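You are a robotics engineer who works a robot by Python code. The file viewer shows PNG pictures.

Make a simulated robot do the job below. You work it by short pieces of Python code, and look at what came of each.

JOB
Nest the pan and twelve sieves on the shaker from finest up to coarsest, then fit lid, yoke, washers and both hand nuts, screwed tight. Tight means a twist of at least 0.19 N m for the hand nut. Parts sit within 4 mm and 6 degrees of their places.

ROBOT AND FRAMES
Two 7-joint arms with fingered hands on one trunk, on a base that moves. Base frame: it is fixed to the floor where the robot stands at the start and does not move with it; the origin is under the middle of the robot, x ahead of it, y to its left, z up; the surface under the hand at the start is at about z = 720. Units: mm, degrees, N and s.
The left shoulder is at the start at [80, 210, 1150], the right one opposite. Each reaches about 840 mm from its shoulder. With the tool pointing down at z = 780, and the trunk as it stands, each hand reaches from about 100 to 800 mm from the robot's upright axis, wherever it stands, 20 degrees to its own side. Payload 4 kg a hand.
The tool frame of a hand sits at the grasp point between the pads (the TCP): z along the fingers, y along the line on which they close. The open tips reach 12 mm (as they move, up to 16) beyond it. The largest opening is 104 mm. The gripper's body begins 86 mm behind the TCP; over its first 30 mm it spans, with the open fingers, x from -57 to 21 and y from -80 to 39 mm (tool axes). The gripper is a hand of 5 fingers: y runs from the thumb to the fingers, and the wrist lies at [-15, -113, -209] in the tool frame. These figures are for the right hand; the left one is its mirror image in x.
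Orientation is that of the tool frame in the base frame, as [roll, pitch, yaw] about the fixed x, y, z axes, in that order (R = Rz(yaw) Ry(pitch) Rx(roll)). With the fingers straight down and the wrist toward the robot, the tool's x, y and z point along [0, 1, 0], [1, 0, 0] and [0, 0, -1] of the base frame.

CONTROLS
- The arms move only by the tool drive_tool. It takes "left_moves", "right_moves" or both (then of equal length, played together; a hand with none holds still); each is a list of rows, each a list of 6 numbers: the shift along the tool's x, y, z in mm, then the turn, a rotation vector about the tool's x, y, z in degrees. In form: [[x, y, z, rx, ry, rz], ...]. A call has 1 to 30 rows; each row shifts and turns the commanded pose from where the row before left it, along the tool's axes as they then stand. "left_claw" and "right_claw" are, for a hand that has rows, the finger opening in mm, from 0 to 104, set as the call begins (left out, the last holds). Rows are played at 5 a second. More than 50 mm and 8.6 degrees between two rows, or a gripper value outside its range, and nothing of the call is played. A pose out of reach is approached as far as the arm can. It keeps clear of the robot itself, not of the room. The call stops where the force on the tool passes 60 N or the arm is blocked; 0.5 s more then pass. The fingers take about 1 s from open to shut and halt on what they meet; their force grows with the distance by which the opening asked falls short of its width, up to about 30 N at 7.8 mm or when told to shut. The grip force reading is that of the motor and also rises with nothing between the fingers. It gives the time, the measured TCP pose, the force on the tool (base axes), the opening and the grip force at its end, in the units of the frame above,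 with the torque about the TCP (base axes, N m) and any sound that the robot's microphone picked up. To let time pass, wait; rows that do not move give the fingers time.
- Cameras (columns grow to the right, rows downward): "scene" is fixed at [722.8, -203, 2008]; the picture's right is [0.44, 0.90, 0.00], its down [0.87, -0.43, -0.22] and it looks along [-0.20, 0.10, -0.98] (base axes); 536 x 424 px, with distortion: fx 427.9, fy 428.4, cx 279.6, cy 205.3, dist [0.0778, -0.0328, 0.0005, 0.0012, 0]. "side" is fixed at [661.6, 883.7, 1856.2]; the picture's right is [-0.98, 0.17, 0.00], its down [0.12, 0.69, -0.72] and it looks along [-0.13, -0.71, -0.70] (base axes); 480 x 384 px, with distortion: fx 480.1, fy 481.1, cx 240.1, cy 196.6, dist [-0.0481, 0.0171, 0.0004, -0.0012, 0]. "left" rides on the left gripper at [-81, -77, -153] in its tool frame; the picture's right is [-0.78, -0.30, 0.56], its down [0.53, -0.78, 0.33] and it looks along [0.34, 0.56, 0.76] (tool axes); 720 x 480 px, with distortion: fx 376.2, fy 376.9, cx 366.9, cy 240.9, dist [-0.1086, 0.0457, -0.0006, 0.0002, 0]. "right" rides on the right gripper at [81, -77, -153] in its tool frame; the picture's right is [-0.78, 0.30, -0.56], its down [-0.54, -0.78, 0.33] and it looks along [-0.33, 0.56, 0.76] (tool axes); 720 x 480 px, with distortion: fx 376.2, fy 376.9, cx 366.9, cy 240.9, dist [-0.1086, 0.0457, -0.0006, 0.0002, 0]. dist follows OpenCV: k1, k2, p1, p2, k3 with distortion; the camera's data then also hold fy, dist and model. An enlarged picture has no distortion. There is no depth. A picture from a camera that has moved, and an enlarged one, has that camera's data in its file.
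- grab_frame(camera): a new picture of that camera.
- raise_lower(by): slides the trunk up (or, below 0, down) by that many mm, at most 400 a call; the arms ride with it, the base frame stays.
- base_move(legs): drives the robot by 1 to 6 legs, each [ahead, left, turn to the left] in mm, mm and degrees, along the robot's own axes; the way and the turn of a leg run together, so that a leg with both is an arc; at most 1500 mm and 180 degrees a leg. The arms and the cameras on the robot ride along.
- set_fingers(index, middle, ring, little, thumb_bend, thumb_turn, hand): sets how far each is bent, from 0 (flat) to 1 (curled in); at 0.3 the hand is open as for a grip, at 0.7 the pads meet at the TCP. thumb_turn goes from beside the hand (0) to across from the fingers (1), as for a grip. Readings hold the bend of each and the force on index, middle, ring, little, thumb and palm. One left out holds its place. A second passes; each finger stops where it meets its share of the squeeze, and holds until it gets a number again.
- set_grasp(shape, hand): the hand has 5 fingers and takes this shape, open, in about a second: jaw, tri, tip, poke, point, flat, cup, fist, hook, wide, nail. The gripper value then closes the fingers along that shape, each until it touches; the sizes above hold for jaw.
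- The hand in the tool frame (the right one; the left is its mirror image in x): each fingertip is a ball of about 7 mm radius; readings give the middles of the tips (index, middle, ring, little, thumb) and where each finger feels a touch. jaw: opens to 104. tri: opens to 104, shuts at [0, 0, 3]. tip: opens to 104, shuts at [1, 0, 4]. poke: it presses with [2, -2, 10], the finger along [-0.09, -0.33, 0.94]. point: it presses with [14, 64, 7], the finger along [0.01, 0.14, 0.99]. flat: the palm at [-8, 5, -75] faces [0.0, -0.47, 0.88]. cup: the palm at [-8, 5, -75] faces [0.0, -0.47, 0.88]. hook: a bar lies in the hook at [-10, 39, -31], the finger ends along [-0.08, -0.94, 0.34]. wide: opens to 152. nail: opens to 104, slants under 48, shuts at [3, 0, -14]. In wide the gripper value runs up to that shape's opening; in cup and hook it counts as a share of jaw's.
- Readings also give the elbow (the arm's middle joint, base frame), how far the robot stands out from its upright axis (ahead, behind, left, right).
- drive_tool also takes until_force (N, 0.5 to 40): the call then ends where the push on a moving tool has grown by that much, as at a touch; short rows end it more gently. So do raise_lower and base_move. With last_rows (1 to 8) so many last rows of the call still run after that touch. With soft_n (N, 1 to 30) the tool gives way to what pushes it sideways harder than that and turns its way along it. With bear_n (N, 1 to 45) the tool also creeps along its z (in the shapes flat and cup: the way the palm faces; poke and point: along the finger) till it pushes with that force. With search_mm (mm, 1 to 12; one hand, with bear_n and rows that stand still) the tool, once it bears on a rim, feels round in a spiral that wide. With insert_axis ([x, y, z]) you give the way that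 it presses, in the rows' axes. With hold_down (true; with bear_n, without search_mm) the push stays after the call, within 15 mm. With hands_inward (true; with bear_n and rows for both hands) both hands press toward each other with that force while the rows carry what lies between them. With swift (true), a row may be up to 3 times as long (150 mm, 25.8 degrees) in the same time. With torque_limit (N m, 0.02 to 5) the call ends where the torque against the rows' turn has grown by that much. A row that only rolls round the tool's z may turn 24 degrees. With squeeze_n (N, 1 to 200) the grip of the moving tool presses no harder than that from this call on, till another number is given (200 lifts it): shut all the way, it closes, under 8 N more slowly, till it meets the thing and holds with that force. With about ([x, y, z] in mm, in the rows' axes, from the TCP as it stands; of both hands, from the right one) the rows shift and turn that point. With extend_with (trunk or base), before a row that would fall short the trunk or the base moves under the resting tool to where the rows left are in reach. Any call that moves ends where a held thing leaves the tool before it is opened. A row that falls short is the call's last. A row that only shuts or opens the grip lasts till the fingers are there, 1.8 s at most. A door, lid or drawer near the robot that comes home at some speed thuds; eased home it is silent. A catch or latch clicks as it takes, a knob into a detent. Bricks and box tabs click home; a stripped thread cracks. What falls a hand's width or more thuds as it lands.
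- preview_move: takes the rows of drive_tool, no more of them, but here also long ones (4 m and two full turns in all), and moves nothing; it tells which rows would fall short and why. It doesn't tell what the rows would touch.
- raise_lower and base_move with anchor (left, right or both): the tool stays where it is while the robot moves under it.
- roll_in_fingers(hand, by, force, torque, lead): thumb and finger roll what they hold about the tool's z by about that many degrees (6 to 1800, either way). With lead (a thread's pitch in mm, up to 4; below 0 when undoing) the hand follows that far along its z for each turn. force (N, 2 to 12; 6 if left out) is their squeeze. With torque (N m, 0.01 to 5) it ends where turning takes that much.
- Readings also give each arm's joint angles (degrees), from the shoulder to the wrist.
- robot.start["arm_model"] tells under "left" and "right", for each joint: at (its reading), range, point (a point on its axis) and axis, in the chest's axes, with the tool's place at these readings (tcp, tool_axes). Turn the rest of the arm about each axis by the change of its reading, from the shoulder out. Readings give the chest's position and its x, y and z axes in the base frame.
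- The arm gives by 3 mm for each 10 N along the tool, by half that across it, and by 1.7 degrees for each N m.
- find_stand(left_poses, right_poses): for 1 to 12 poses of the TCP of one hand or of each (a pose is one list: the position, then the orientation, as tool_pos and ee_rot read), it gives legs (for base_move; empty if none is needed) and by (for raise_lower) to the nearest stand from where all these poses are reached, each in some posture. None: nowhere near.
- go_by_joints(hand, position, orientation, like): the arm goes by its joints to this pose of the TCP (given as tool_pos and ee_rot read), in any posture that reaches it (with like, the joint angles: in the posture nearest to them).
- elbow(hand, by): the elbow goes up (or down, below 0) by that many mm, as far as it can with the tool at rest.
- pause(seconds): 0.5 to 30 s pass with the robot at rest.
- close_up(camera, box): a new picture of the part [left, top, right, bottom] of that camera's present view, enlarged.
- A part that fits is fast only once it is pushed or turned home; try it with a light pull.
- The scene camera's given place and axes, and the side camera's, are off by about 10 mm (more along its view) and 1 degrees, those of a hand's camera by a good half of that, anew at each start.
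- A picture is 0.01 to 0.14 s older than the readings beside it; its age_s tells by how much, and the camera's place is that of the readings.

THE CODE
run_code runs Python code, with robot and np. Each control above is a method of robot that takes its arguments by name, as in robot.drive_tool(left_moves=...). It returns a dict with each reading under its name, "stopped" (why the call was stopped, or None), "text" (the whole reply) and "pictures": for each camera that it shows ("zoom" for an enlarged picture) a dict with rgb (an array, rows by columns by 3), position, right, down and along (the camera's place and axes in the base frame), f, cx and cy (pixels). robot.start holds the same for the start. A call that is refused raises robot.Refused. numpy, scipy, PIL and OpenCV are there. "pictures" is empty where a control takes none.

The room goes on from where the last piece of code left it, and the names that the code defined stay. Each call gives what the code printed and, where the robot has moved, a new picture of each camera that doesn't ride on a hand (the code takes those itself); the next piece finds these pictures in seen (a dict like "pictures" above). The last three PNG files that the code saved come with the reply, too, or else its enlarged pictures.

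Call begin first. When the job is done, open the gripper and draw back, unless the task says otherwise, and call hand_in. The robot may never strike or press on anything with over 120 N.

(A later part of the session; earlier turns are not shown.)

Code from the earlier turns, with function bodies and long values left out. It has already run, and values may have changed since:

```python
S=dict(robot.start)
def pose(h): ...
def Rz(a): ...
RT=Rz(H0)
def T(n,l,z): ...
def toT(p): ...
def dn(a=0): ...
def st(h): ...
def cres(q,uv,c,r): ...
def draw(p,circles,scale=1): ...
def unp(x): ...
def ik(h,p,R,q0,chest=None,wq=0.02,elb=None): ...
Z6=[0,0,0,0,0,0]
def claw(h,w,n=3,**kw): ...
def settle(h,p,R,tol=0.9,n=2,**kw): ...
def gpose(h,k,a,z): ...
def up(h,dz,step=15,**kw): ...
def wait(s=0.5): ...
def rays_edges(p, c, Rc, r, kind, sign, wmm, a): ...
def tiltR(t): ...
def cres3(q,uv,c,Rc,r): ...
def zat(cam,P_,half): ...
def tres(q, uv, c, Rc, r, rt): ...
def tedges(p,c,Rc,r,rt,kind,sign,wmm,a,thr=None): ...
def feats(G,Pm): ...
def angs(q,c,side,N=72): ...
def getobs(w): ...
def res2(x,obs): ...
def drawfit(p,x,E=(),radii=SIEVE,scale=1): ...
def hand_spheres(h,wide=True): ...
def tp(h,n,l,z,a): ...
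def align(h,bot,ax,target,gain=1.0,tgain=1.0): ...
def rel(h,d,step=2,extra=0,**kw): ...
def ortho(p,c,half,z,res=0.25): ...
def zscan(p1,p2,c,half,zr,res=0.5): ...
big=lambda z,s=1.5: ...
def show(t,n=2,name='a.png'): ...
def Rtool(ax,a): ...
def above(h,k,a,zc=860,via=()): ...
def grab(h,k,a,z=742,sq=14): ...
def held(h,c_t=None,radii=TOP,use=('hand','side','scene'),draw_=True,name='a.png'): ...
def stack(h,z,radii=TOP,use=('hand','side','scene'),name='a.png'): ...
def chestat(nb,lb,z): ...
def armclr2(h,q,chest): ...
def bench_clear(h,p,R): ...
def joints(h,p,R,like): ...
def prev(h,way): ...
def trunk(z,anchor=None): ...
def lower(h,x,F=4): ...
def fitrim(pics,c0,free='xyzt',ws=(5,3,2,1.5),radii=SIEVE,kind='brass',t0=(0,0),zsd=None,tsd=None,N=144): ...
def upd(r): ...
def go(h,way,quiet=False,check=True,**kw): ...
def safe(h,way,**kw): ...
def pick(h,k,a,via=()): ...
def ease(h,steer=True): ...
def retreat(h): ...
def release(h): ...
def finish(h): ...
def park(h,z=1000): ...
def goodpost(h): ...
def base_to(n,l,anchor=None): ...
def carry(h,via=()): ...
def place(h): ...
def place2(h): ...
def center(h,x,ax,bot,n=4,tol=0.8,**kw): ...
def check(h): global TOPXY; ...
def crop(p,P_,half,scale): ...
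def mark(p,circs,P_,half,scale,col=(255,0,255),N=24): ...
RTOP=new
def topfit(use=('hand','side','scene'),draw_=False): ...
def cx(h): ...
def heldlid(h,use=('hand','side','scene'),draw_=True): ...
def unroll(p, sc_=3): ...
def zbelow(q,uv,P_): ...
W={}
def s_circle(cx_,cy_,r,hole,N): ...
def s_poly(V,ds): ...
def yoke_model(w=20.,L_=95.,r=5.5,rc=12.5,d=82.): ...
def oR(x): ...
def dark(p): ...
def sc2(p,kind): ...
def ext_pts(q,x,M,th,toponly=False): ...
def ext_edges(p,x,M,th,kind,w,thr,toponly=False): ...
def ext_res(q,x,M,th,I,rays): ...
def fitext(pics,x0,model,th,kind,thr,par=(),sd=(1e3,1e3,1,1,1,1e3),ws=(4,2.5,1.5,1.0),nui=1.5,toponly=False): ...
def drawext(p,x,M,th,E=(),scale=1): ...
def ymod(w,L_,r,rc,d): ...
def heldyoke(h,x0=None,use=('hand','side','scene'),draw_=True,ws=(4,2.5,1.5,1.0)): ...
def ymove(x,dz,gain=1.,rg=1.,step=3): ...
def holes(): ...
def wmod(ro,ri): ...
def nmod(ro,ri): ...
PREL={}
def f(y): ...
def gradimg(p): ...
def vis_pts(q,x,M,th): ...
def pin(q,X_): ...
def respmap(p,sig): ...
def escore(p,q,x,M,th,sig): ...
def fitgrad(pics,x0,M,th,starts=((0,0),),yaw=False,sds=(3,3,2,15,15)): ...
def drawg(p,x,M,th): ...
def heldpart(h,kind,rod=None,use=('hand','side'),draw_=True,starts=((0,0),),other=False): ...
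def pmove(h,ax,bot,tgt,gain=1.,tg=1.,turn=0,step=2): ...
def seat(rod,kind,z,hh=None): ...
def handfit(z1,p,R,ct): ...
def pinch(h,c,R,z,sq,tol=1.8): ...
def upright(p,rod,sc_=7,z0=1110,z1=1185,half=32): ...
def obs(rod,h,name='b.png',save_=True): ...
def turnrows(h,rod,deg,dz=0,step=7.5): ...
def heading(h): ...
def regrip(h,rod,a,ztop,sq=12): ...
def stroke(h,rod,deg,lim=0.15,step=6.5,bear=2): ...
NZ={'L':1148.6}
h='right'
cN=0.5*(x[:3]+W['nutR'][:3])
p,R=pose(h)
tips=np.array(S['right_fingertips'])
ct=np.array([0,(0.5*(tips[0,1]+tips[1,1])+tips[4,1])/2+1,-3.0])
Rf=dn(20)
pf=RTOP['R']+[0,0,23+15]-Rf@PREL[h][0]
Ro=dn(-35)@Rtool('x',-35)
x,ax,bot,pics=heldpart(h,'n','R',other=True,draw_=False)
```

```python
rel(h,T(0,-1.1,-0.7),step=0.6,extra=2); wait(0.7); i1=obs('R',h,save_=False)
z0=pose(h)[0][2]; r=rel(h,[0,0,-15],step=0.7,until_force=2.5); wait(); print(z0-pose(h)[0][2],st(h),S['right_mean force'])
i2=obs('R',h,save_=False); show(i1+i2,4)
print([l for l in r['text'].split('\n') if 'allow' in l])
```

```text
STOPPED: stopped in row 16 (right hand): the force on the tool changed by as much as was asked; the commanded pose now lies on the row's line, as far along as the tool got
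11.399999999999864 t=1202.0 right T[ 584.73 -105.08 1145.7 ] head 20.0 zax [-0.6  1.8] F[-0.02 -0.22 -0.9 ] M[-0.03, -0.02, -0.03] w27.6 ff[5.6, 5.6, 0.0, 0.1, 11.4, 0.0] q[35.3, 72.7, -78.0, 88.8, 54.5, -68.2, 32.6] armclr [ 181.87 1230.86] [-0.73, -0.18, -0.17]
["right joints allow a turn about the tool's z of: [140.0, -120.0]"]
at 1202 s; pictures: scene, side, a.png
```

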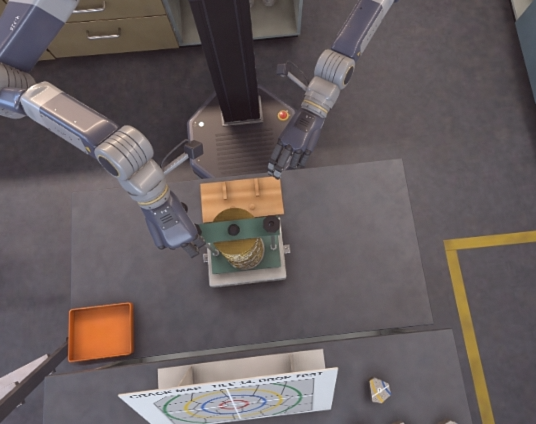

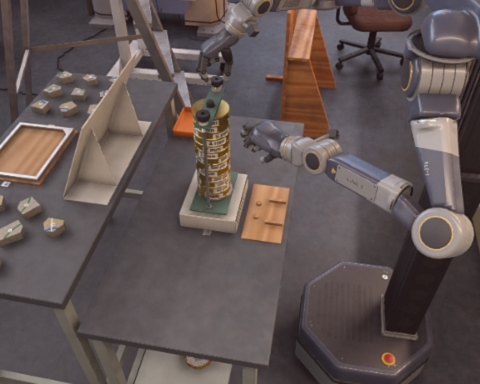

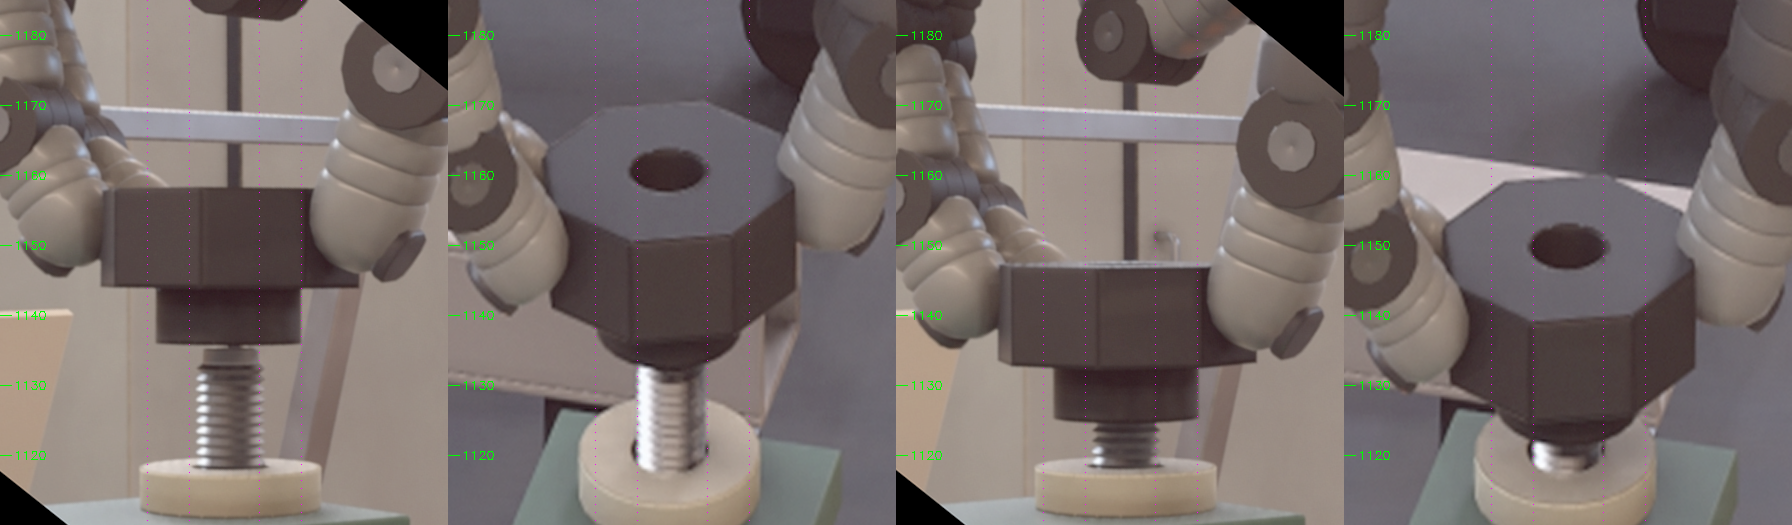

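```python
r=upd(robot.drive_tool(right_moves=turnrows(h,'R',90,step=5),bear_n=3,torque_limit=0.25)); wait(); print(st(h),S['right_mean force'])
NZ['R']=1148.6; i1=obs('R',h,save_=False)
for i in range(2):
    regrip(h,'R',110,NZ['R']); d,stp=stroke(h,'R',180,lim=0.13); NZ['R']-=1.5*d/360
    if stp: break
i2=obs('R',h,save_=False); show(i1+i2,4)
```

```text
t=1206.8 right T[ 582.29 -106.84 1146.5 ] head -70.0 zax [1.8 0.7] F[-0.74  1.97  2.  ] M[0.03, -0.02, 0.02] w28.9 ff[5.9, 3.3, 0.0, 0.0, 11.8, 0.0] q[5.4, 76.7, -75.9, 64.9, 38.5, -115.4, 118.1] armclr [ 166.32 1252.36] [0.17, 2.02, 1.44]
  grip err [-0.13 -0.5  -0.6 ] w 30.3 [5.9, 5.2, 0.0, 0.0, 10.5, 0.0] F [ 0.96  1.43 -0.3 ]
  turned 179.8 M [-0.02, -0.05, -0.02] [-0.04, -0.03, 0.02] F [ 0.01 -2.21  1.99] z 1144.0 [8.1, 5.2, 0.0, 0.0, 10.5, 0.0]
  grip err [-1.22  0.69 -0.25] w 28.5 [7.0, 3.8, 0.0, 0.0, 9.8, 0.0] F [0.49 1.25 0.1 ]
  turned 179.7 M [-0.03, 0.04, 0.03] [-0.01, 0.0, 0.06] F [-5.27 -2.87  1.87] z 1143.1 [6.9, 5.3, 0.1, 0.1, 12.3, 0.0]
at 1243 s; pictures: scene, side, a.png
```

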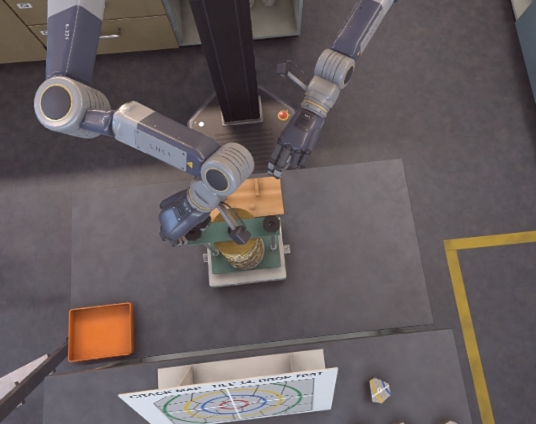

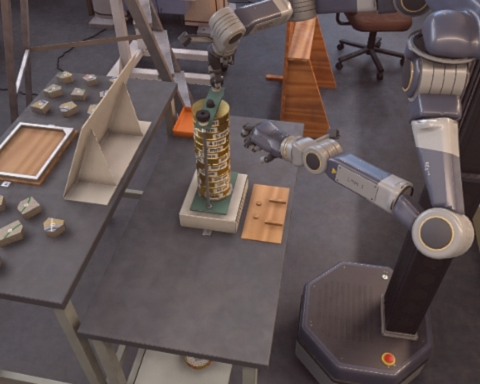

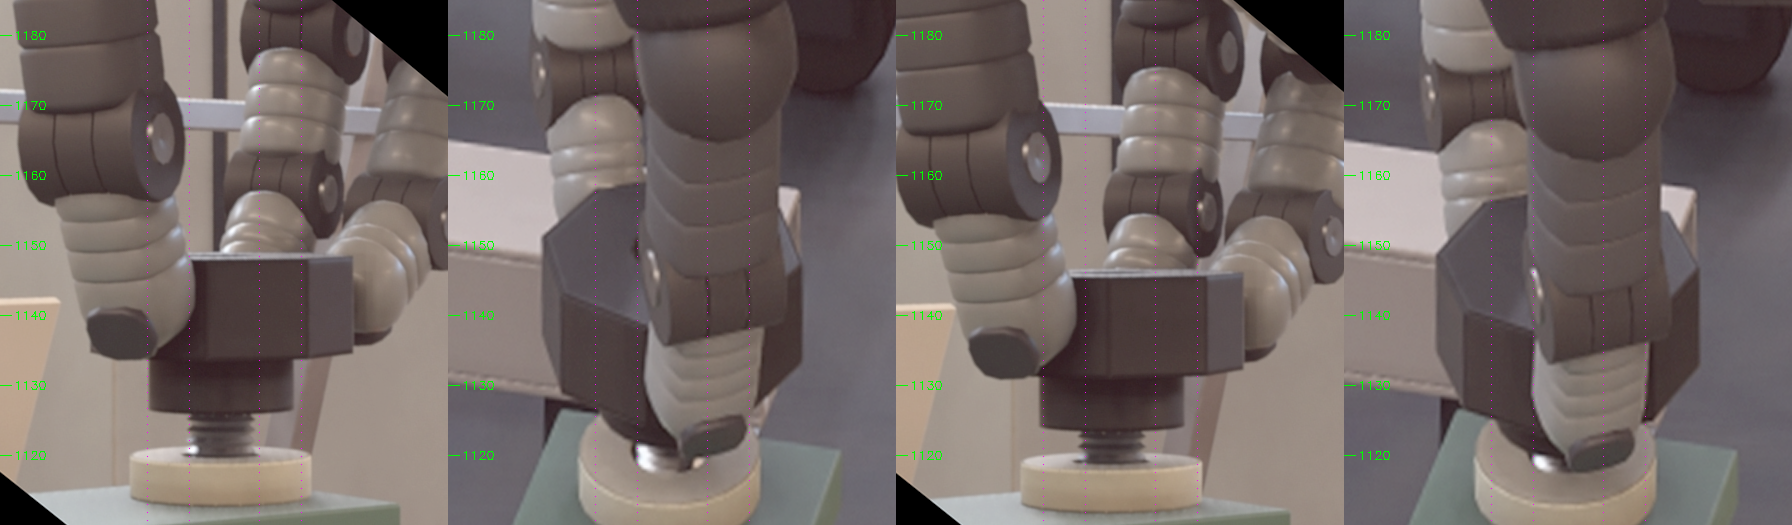

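```python
print(NZ)
r=robot.pause(seconds=0.5)
print(r['text'])
```

```text
{'L': np.float64(1143.3495440610525), 'R': np.float64(1147.1020571529225)}
time: 1243.3
left_tool_pos: [443.6, -64.2, 1075.8]
left_ee_rot: [144.9, -0.1, 34.3]
left_contact_force: [-0.6, -0.2, -0.5]
left_mean force: [-0.22, 0.23, 0.07]
left_torque: [0.01, 0.03, 0.0]
left_gripper_width: 51.7
left_grip_force: 0.1
left_shape: tri
left_bend: [0.5, 0.5, 0.95, 0.96, 0.5, 1.0]
left_finger forces: [0.0, 0.0, 0.0, 0.1, 0.0, 0.1]
left_fingertips: [[-9.2, 33.6, 3.3], [9.4, 34.1, 3.8], [25.2, -7.3, -55.6], [36.3, -7.9, -62.3], [0.0, -34.3, 3.5]]
left_joint angles: [96.8, 47.2, -127.0, 117.2, 26.3, -13.5, 10.0]
left_elbow: [186.1, 378.2, 1190.0]
right_tool_pos: [508.8, -304.8, 1143.2]
right_ee_rot: [179.4, -0.5, -0.9]
right_contact_force: [-5.0, -0.4, 2.5]
right_mean force: [-5.94, 0.09, 2.14]
right_torque: [-0.01, 0.01, 0.04]
right_gripper_width: 26.9
right_grip_force: 12.0
right_shape: tri
right_bend: [0.59, 0.6, 1.0, 1.0, 0.58, 1.0]
right_finger forces: [7.4, 5.1, 0.1, 0.1, 11.8, 0.0]
right_fingertips: [[9.5, 20.6, 5.5], [-8.9, 19.9, 3.9], [-25.0, -4.1, -66.0], [-36.6, -5.2, -69.6], [-0.1, -24.0, 2.8]]
right_touch: [[7.7, 14.3, 4.4], [-5.8, 16.6, 3.7], -, -, [0.7, -18.3, 2.7]]
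right_joint angles: [3.9, 77.7, -76.6, 61.8, 39.4, -115.6, 117.2]
right_elbow: [262.5, -376.9, 1316.2]
trunk travel left (down, up): [-760.0, 80.0]
robot x, y, heading: [-0.4, -11.6, -20.1]
stands out: [612.0, 270.0, 512.0, 320.0]
chest position: [1.7, -15.3, 1385.8]
chest axes: [[0.9384, -0.3455, -0.0011], [0.3455, 0.9384, -0.0002], [0.0011, -0.0002, 1.0]]
at 1243 s; pictures: scene, side
```

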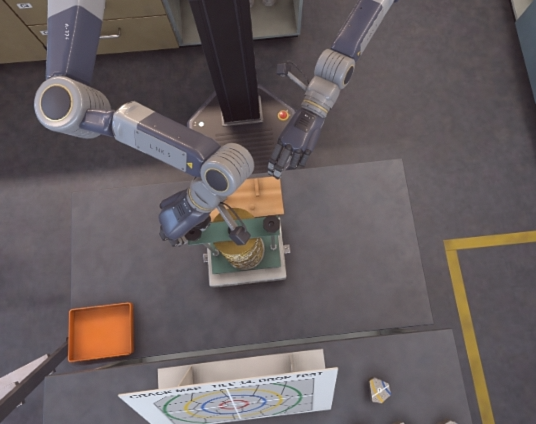

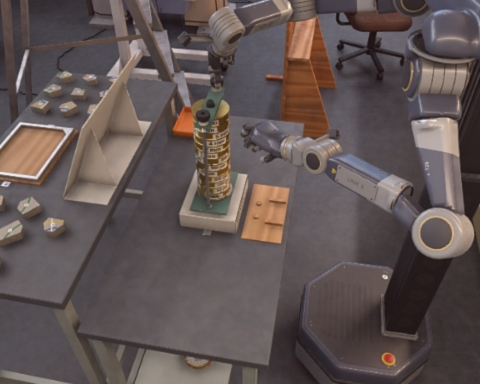

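```python
for k in range(3):
    regrip('right','R',110,NZ['R']); d,stp=stroke('right','R',180,lim=0.13); NZ['R']-=1.5*d/360
    print(k,d,stp,NZ['R'])
    if stp: break
obs('R','right')
```

```text
grip err [-1.17  0.28 -0.9 ] w 28.3 [5.6, 4.8, 0.1, 0.0, 11.1, 0.0] F [ 1.17  0.01 -0.4 ]
  turned 179.9 M [0.03, 0.0, 0.04] [0.03, -0.02, 0.05] F [-3.51 -0.85  2.14] z 1141.8 [6.4, 5.8, 0.0, 0.0, 11.8, 0.0]
0 179.90453828104793 None 1146.3524549100848
  grip err [-0.2   1.39  1.15] w 28.5 [2.9, 3.7, 0.1, 0.0, 7.0, 0.0] F [1.29 0.27 0.7 ]
  turned 179.9 M [-0.01, 0.04, 0.0] [0.01, 0.01, 0.05] F [-4.96 -0.44  1.86] z 1141.5 [4.6, 6.2, 0.1, 0.0, 11.6, 0.0]
1 179.89877827528352 None 1145.6028766672712
  grip err [ 0.02 -1.2   0.5 ] w 29.0 [5.4, 5.5, 0.1, 0.1, 11.0, 0.1] F [0.95 0.03 0.  ]
  turned 180.1 M [-0.04, 0.04, 0.04] [-0.01, 0.0, 0.02] F [-3.17 -3.49  1.79] z 1142.6 [6.8, 6.6, 0.0, 0.0, 11.4, 0.0]
2 180.10471275505262 None 1144.8524403641252
at 1304 s; pictures: scene, side, b.png
```

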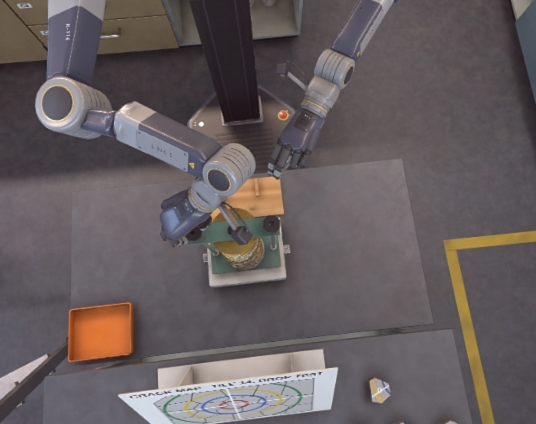

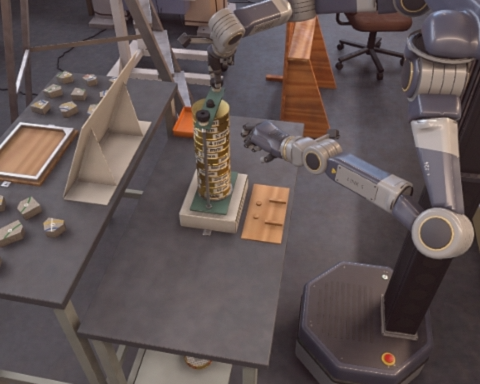

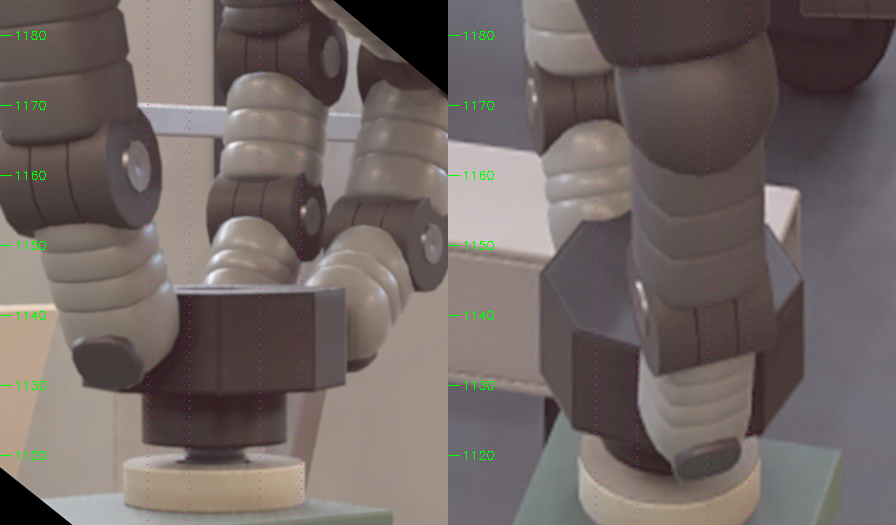

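```python
for k in range(2):
    regrip('right','R',110,NZ['R']); d,stp=stroke('right','R',180,lim=0.13); NZ['R']-=1.5*d/360
    print(k,d,stp,NZ['R'])
    if stp: break
obs('R','right')
```

```text
grip err [ 0.41  1.19 -1.55] w 27.0 [4.7, 3.6, 0.1, 0.0, 7.4, 0.0] F [0.47 1.03 0.1 ]
  turned 180.2 M [-0.06, 0.01, 0.03] [-0.03, 0.05, 0.04] F [-3.11 -5.37  1.98] z 1139.6 [8.6, 5.5, 0.0, 0.0, 10.0, 0.1]
0 180.1958106057333 None 1144.1016244866014
  grip err [0.79 0.16 0.6 ] w 26.4 [6.9, 5.5, 0.0, 0.0, 11.3, 0.0] F [ 2.26  1.38 -0.5 ]
  turned 179.8 M [-0.02, 0.01, 0.07] [0.02, 0.01, 0.07] F [-0.72 -2.79  1.52] z 1140.0 [8.1, 6.1, 0.0, 0.1, 11.2, 0.0]
1 179.8038403814714 None 1143.3524418183454
at 1343 s; pictures: scene, side, b.png
```

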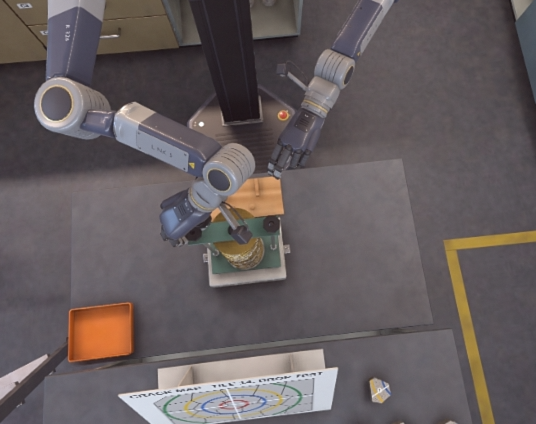

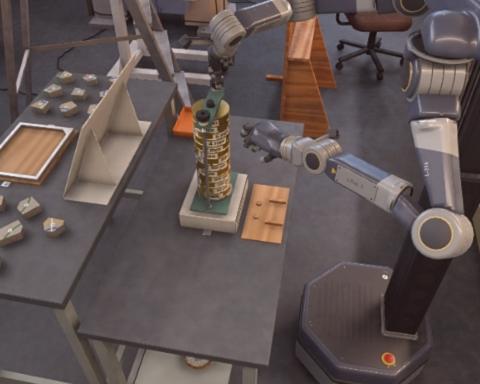

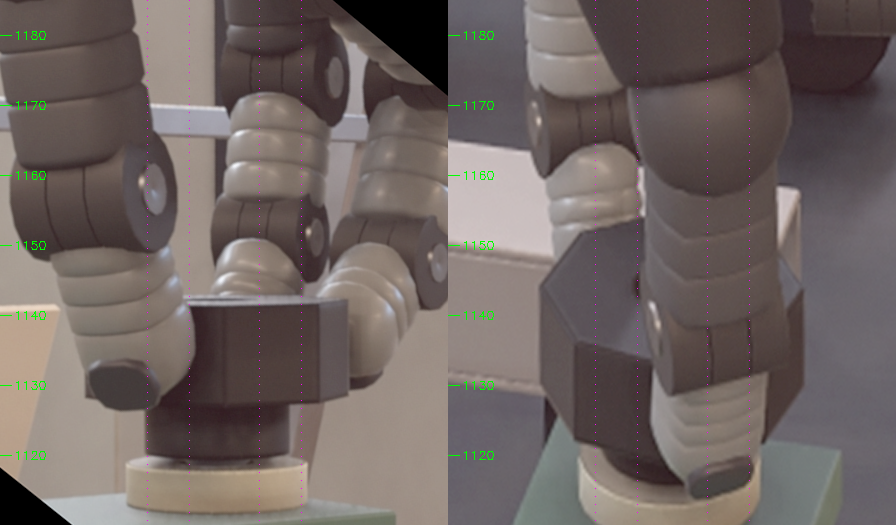

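```python
regrip('right','R',110,NZ['R'],sq=18); d,stp=stroke('right','R',180,lim=0.13,step=6.1); NZ['R']-=1.5*d/360
print(d,stp,NZ['R'],heading('right'))
obs('R','right')
```

```text
grip err [0.23 0.81 0.75] w 27.5 [6.4, 5.1, 0.0, 0.0, 12.1, 0.1] F [ 1.02 -0.15  0.5 ]
STOPPED: stopped in row 17 (right hand): the torque grew by the amount asked; the commanded pose is now the measured one
  turned 91.6 M [-0.01, -0.07, 0.15] [-0.02, -0.03, 0.12] F [ 0.7  -1.46  0.16] z 1140.5 [10.2, 8.6, 0.1, 0.1, 18.1, 0.0]
91.59912734716585 stopped in row 17 (right hand): the torque grew by the amount asked; the commanded pose is now the measured one 1142.9707787877321 18.198429075265576
at 1360 s; pictures: scene, side, b.png
```

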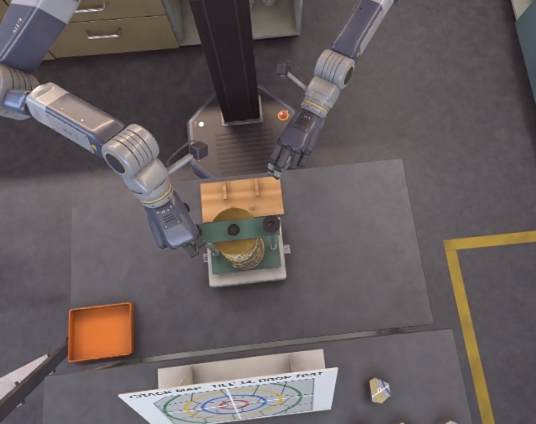

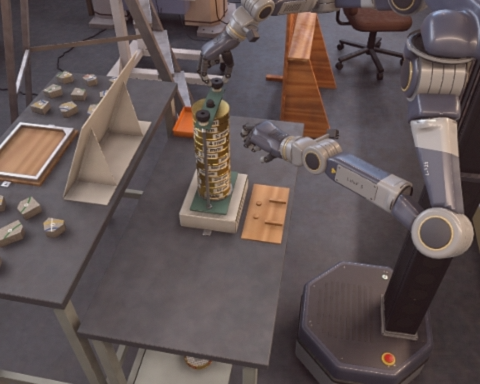

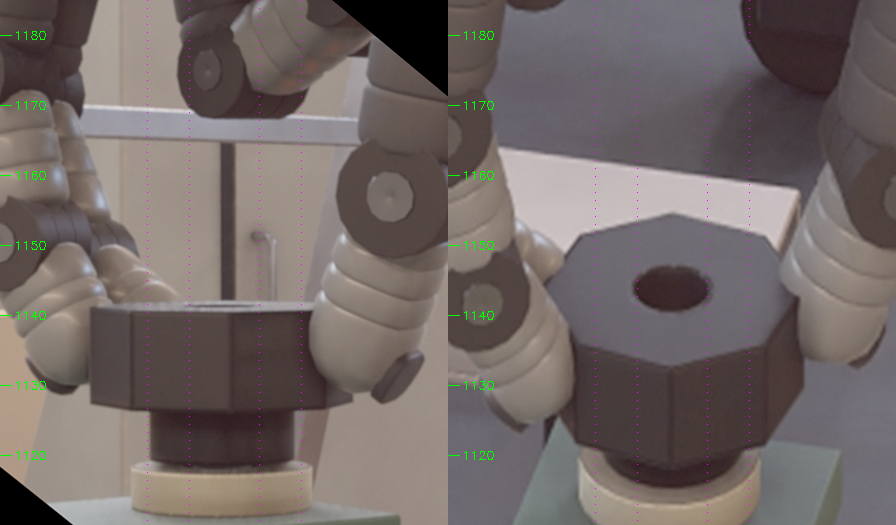

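```python
HR=heading('right'); print('HR',HR)
claw('right',52,n=4)
p,R=pose('right')
r=go('right',[(p+[0,0,48],R)],step=12,wide=False,minclr=None)
st('right')
obs('R','right')
```

```text
HR 18.198429075265576
t=1363.9 right T[ 585.65 -106.98 1189.  ] head 18.1 zax [0.9 0.4] F[-0.43 -0.27  0.7 ] M[0.0, 0.04, -0.01] w51.7 ff[0.0, 0.0, 0.0, 0.0, 0.1, 0.0] q[33.8, 77.3, -74.0, 90.2, 55.3, -74.1, 35.2] armclr [ 217.43 1248.06]
at 1364 s; pictures: scene, side, b.png
```

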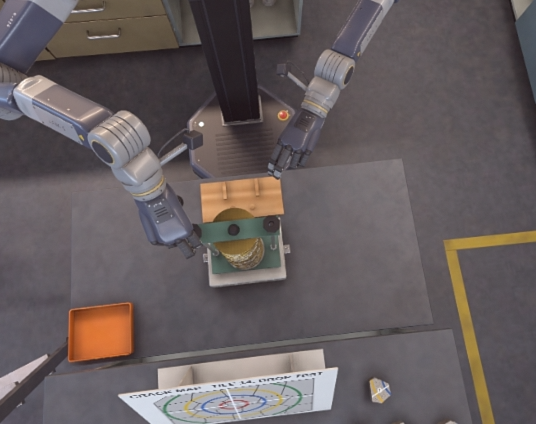

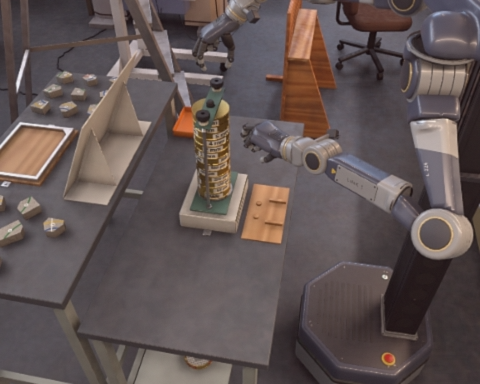

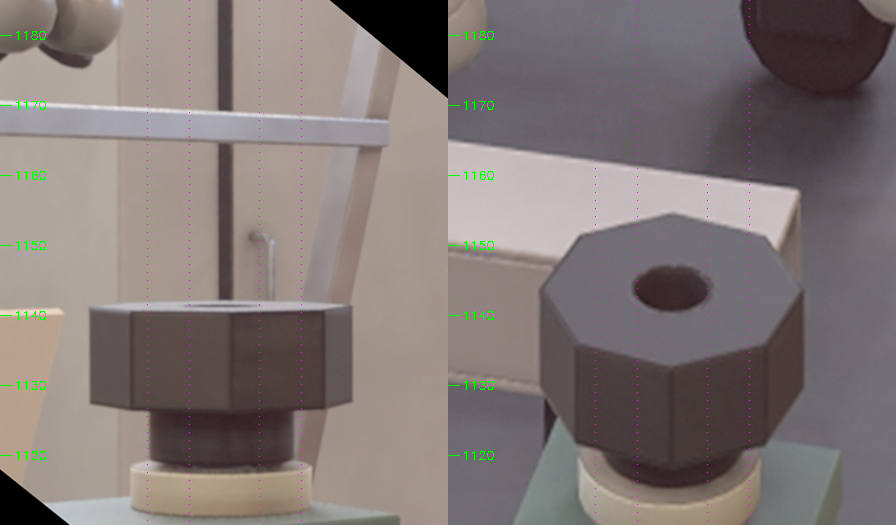

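```python
c=RTOP['R']*[1,1,0]+[0,0,1122]
pic=zat('left',c,32)
print(pic['position'],toT(np.array(pic['position'])),pic['rgb'].shape,pic['f'])
from PIL import Image
im=Image.fromarray(pic['rgb']); im=im.resize((im.width*2,im.height*2),Image.LANCZOS); im.save('a.png')
```

```text
[ 293.    11.7 1156.1] [ 270.35  113.57 1156.1 ] (482, 720, 3) 3925.1
at 1364 s; pictures: a.png
```

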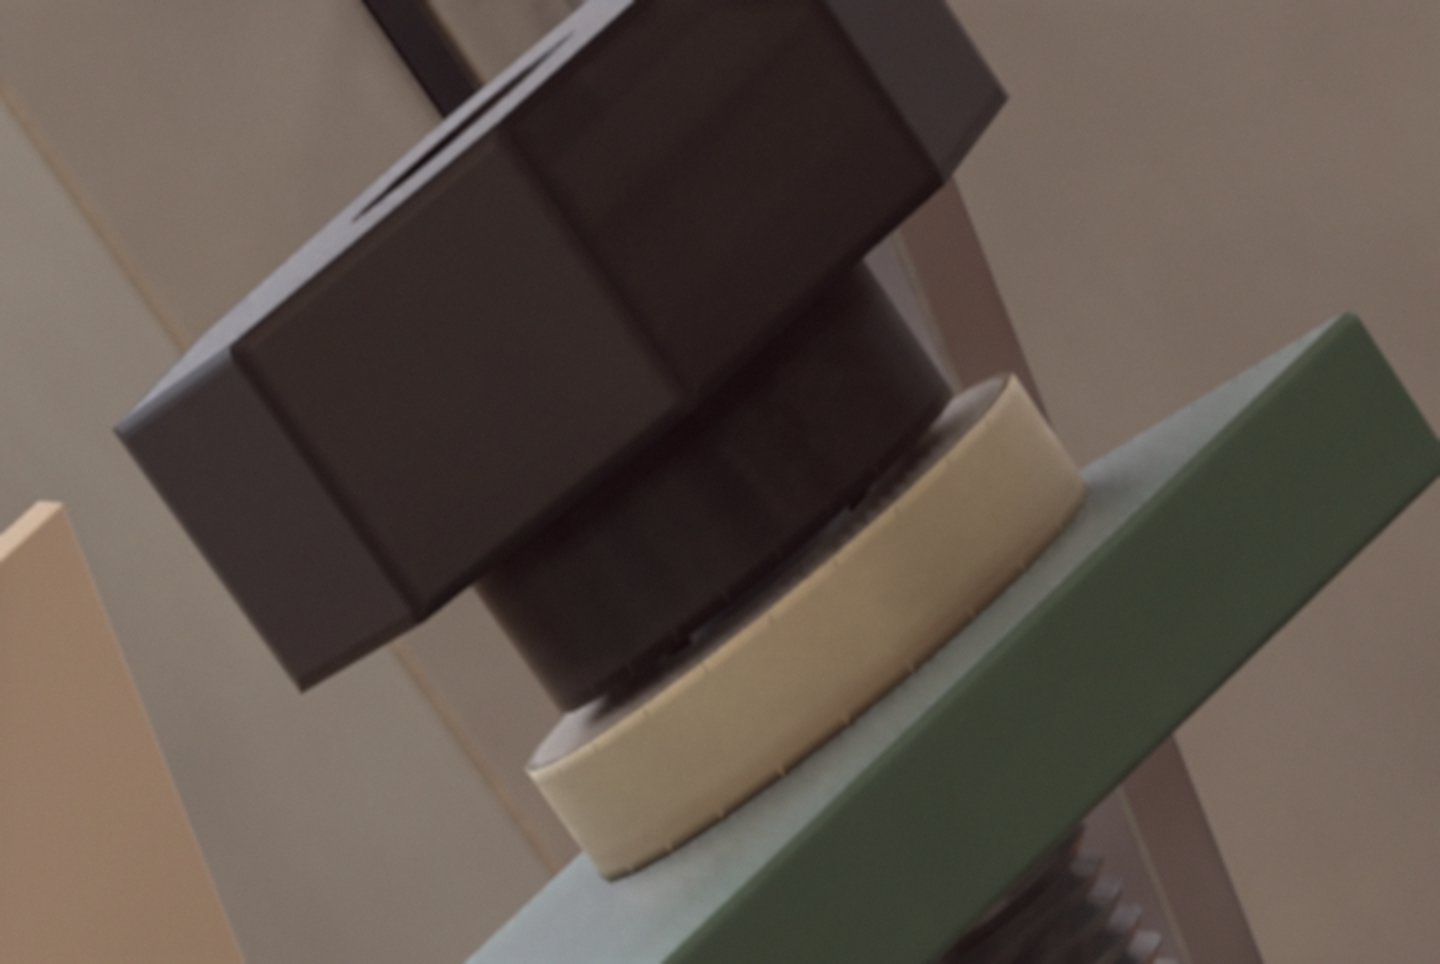

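```python
wayL=[(T(440,150,1120),dn(-30)@Rtool('x',-20)),(T(470,130,1190),dn(-20)),(np.r_[RTOP['L'][:2],1192],dn(0))]
wayR=[(T(520,-190,1195),dn(20)),(T(440,-200,1150),dn(30)@Rtool('x',-15)),(T(440,-140,1075),dn(35)@Rtool('x',-35))]
print(prev('left',wayL[:2])); print(prev('right',wayR[:2]))
```

```text
every row is in reach
every row is in reach
at 1364 s; pictures: scene, side
```

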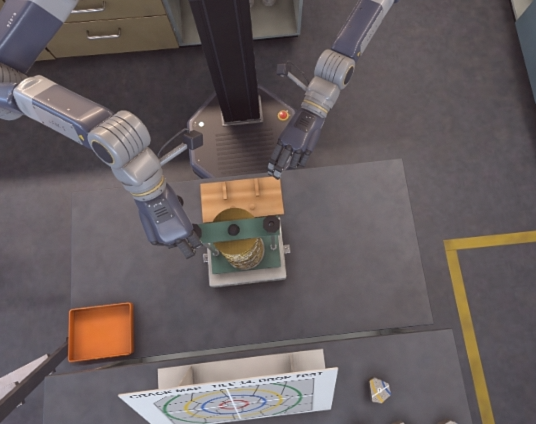

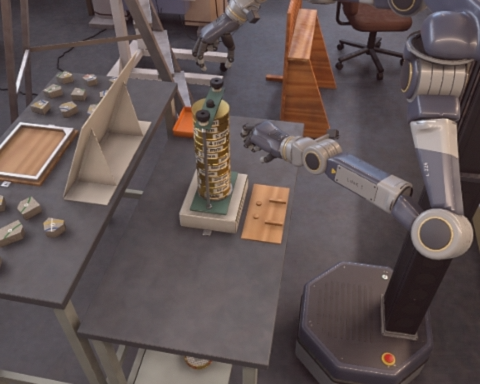

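```python
safe('right',wayR[:2],wide=False,minclr=None)
safe('left',wayL,wide=False,minclr=None)
safe('right',wayR[2:],wide=False,minclr=None)
cL=np.r_[RTOP['L'][:2],1192]
safe('left',[(cL,dn(35)),(cL,dn(70))],wide=False,minclr=None)
obs('L','left')
```

```text
t=1366.8 right T[ 436.73 -196.39 1147.7 ] head 29.7 zax [13.1  7.1] F[0.19 0.92 0.1 ] M[-0.03, 0.03, -0.01] w51.7 ff[0.0, 0.1, 0.0, 0.1, 0.1, 0.2] q[86.3, 54.8, -92.2, 126.4, 53.3, -56.8, 7.0] armclr [ 317.78 1154.09]
t=1370.2 left T[ 581.73   58.85 1191.4 ] head -0.1 zax [0.1 0.3] F[-1.   -0.48  0.9 ] M[0.04, -0.02, 0.04] w51.7 ff[0.1, 0.0, 0.0, 0.0, 0.0, 0.1] q[25.4, 82.1, -79.2, 89.0, 49.2, -82.2, 60.8] armclr [ 223.14 1282.11]
t=1371.9 right T[ 439.61 -141.83 1075.3 ] head 35.3 zax [26.5 19.2] F[ 0.06  0.13 -0.2 ] M[-0.01, -0.03, 0.0] w51.7 ff[0.0, 0.0, 0.0, 0.1, 0.1, 0.0] q[100.4, 49.2, -126.6, 116.0, 48.9, -11.4, -11.5] armclr [ 290.72 1119.34]
t=1375.2 left T[ 586.02   59.07 1193.4 ] head 69.8 zax [-0.2 -0.3] F[1.   0.48 0.5 ] M[-0.04, 0.0, 0.0] w51.7 ff[0.0, 0.1, 0.1, 0.0, 0.0, 0.1] q[0.5, 88.4, -83.6, 58.0, 53.4, -114.8, 118.5] armclr [ 210.86 1316.52]
at 1375 s; pictures: scene, side, b.png
```

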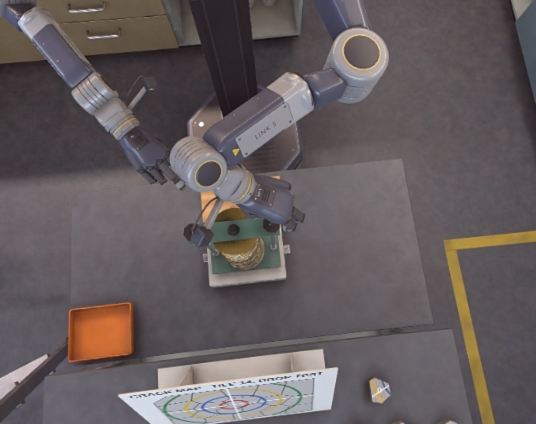

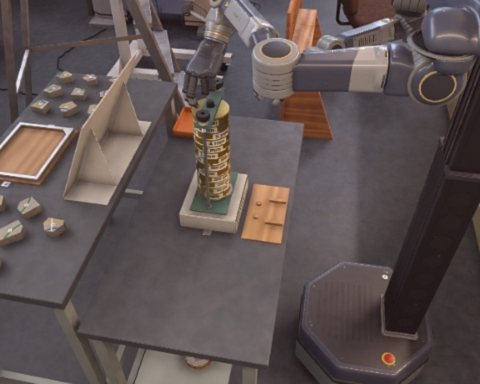

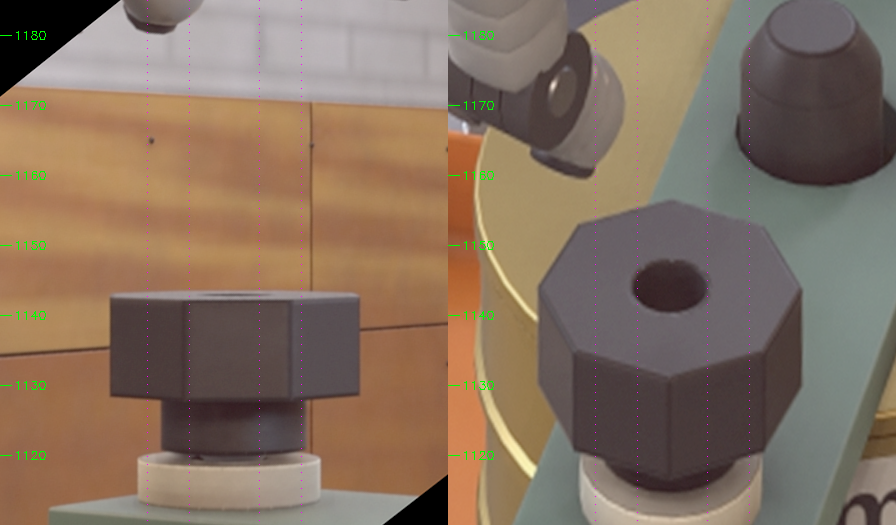

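```python
c=np.r_[RTOP['L'][:2],NZ['L']-3.3]
r=go('left',[(c+[0,0,20],dn(70))],step=12,wide=False,minclr=None)
r=go('left',[(c,dn(70))],step=5,wide=False,minclr=None,until_force=4); print(r['stopped'])
regrip('left','L',70,NZ['L'],sq=18)
d,stp=stroke('left','L',180,lim=0.13,step=6.1); NZ['L']-=1.5*d/360
print(d,stp,NZ['L'],heading('left'))
obs('L','left')
```

```text
t=1376.8 left T[ 584.56   57.56 1159.5 ] head 69.9 zax [-0.1  0.3] F[-0.68  0.39  0.5 ] M[0.01, -0.02, 0.0] w51.7 ff[0.0, 0.0, 0.0, 0.0, 0.0, 0.0] q[0.3, 86.3, -88.8, 57.9, 55.4, -110.7, 121.7] armclr [ 178.84 1307.11]
t=1378.6 left T[ 584.89   58.97 1139.3 ] head 70.4 zax [ 0.1 -0. ] F[1.14 0.1  0.1 ] M[0.03, 0.03, -0.03] w51.7 ff[0.0, 0.1, 0.0, 0.1, 0.0, 0.0] q[0.5, 84.0, -89.3, 57.7, 54.1, -109.1, 122.9] armclr [ 160.6  1287.17]
None
  grip err [-1.22 -1.02 -0.65] w 29.4 [6.9, 7.3, 0.1, 0.1, 14.3, 0.0] F [ 1.51 -2.32  0.5 ]
STOPPED: stopped in row 15 (left hand): the torque grew by the amount asked; the commanded pose is now the measured one
  turned 84.0 M [-0.01, -0.01, 0.16] [0.0, -0.02, 0.1] F [ 0.22 -2.27  0.03] z 1140.8 [8.0, 9.0, 0.1, 0.0, 16.7, 0.1]
84.00418890929421 stopped in row 15 (left hand): the torque grew by the amount asked; the commanded pose is now the measured one 1142.9995266072638 -14.104188909294209
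at 1387 s; pictures: scene, side, b.png
```

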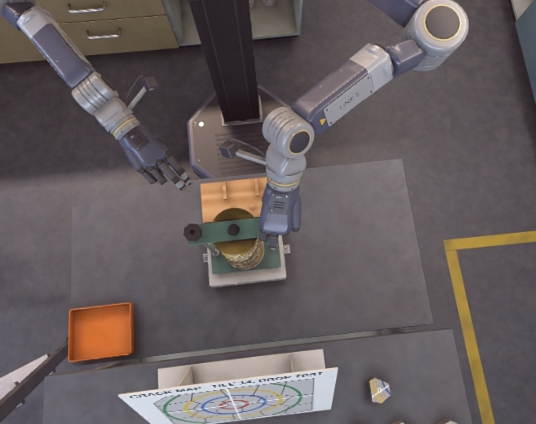

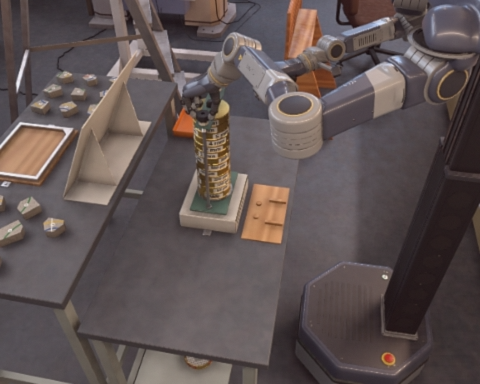

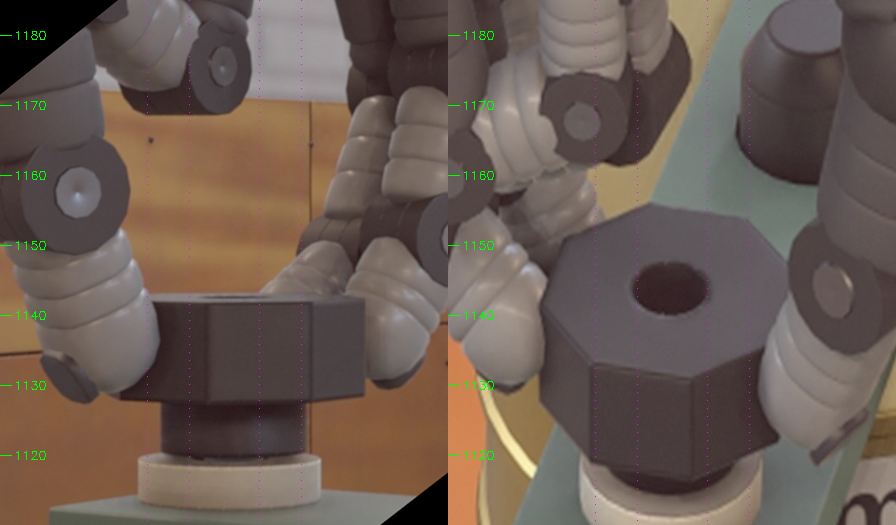

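```python
def meanM(h,n=4):
    M=[]
    for i in range(n):
        r=wait(0.5); M.append(S[h+'_torque'])
    return np.mean(M,0)
def tighten(h,rod,target=0.30,step=4,nmax=10):
    for k in range(nmax):
        r=upd(robot.drive_tool(**{h+'_moves':turnrows(h,rod,step,step=step/2)+[Z6]},torque_limit=0.25))
        M0=S[h+'_torque']; M=meanM(h,3)
        print('  head %.1f'%heading(h),'M0',M0,'M',M.round(3),'F',toT(S[h+'_mean force']).round(1),'w',S[h+'_gripper_width'],S[h+'_finger forces'],r['stopped'],[k_ for k_ in r if 'sound' in k_ and r[k_]])
        if M[2]>=target: break
    return M[2]
claw('left',0,n=4,squeeze_n=28)
print(meanM('left'),S['left_finger forces'],heading('left'))
tighten('left','L',nmax=5)
obs('L','left')
```

```text
[0.01 0.03 0.19] [12.0, 15.0, 0.1, 0.0, 26.5, 0.1] -13.90436337850474
  head -17.8 M0 [0.01, 0.0, 0.25] M [0.02 0.   0.25] F [ 1.7 -3.5  1.2] w 27.2 [12.3, 15.5, 0.0, 0.0, 27.0, 0.1] None []
  head -21.5 M0 [0.01, 0.01, 0.31] M [0.02 0.01 0.3 ] F [-1.1 -1.3 -0.3] w 27.0 [11.3, 14.7, 0.0, 0.1, 27.8, 0.1] None []
at 1395 s; pictures: scene, side, b.png
```

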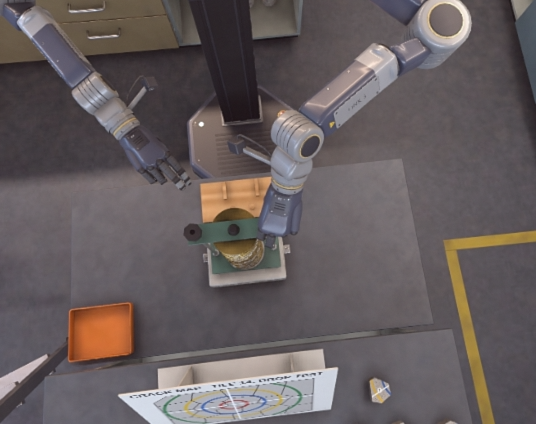

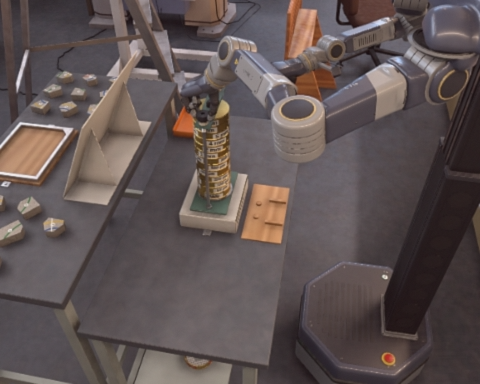

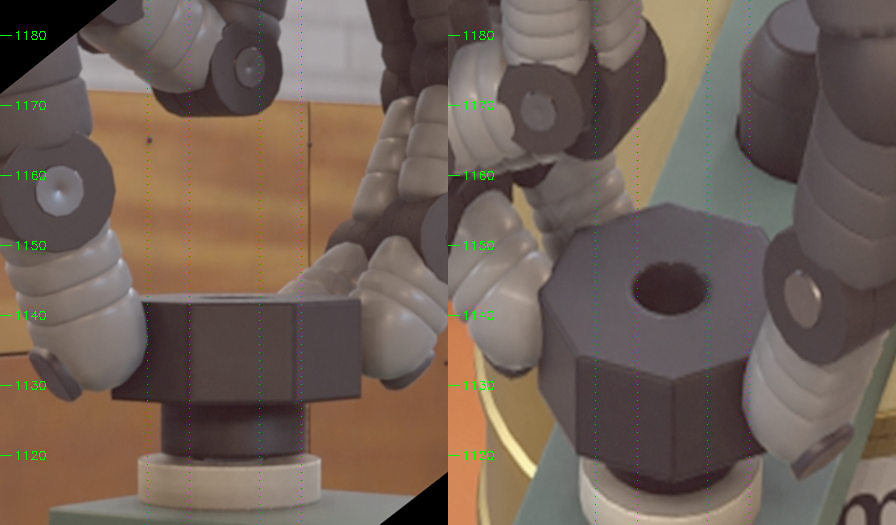

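```python
HL=heading('left'); print(meanM('left',4),HL)
i0=obs('L','left',save_=False)
claw('left',52,n=5)
p,R=pose('left')
r=go('left',[(p+[0,0,50],R)],step=12,wide=False,minclr=None)
i1=obs('L','left',save_=False)
show(i0+i1,2,'b.png')
```

```text
[0.03 0.03 0.26] -21.500349067090937
t=1400.8 left T[ 584.5    60.85 1188.6 ] head -22.2 zax [ 0.3 -0.1] F[ 1.26 -0.81  0.4 ] M[0.0, 0.01, 0.03] w51.7 ff[0.0, 0.0, 0.1, 0.1, 0.0, 0.2] q[32.4, 87.6, -86.5, 87.9, 65.4, -62.5, 37.8] armclr [ 220.96 1318.85]
at 1401 s; pictures: scene, side, b.png
```

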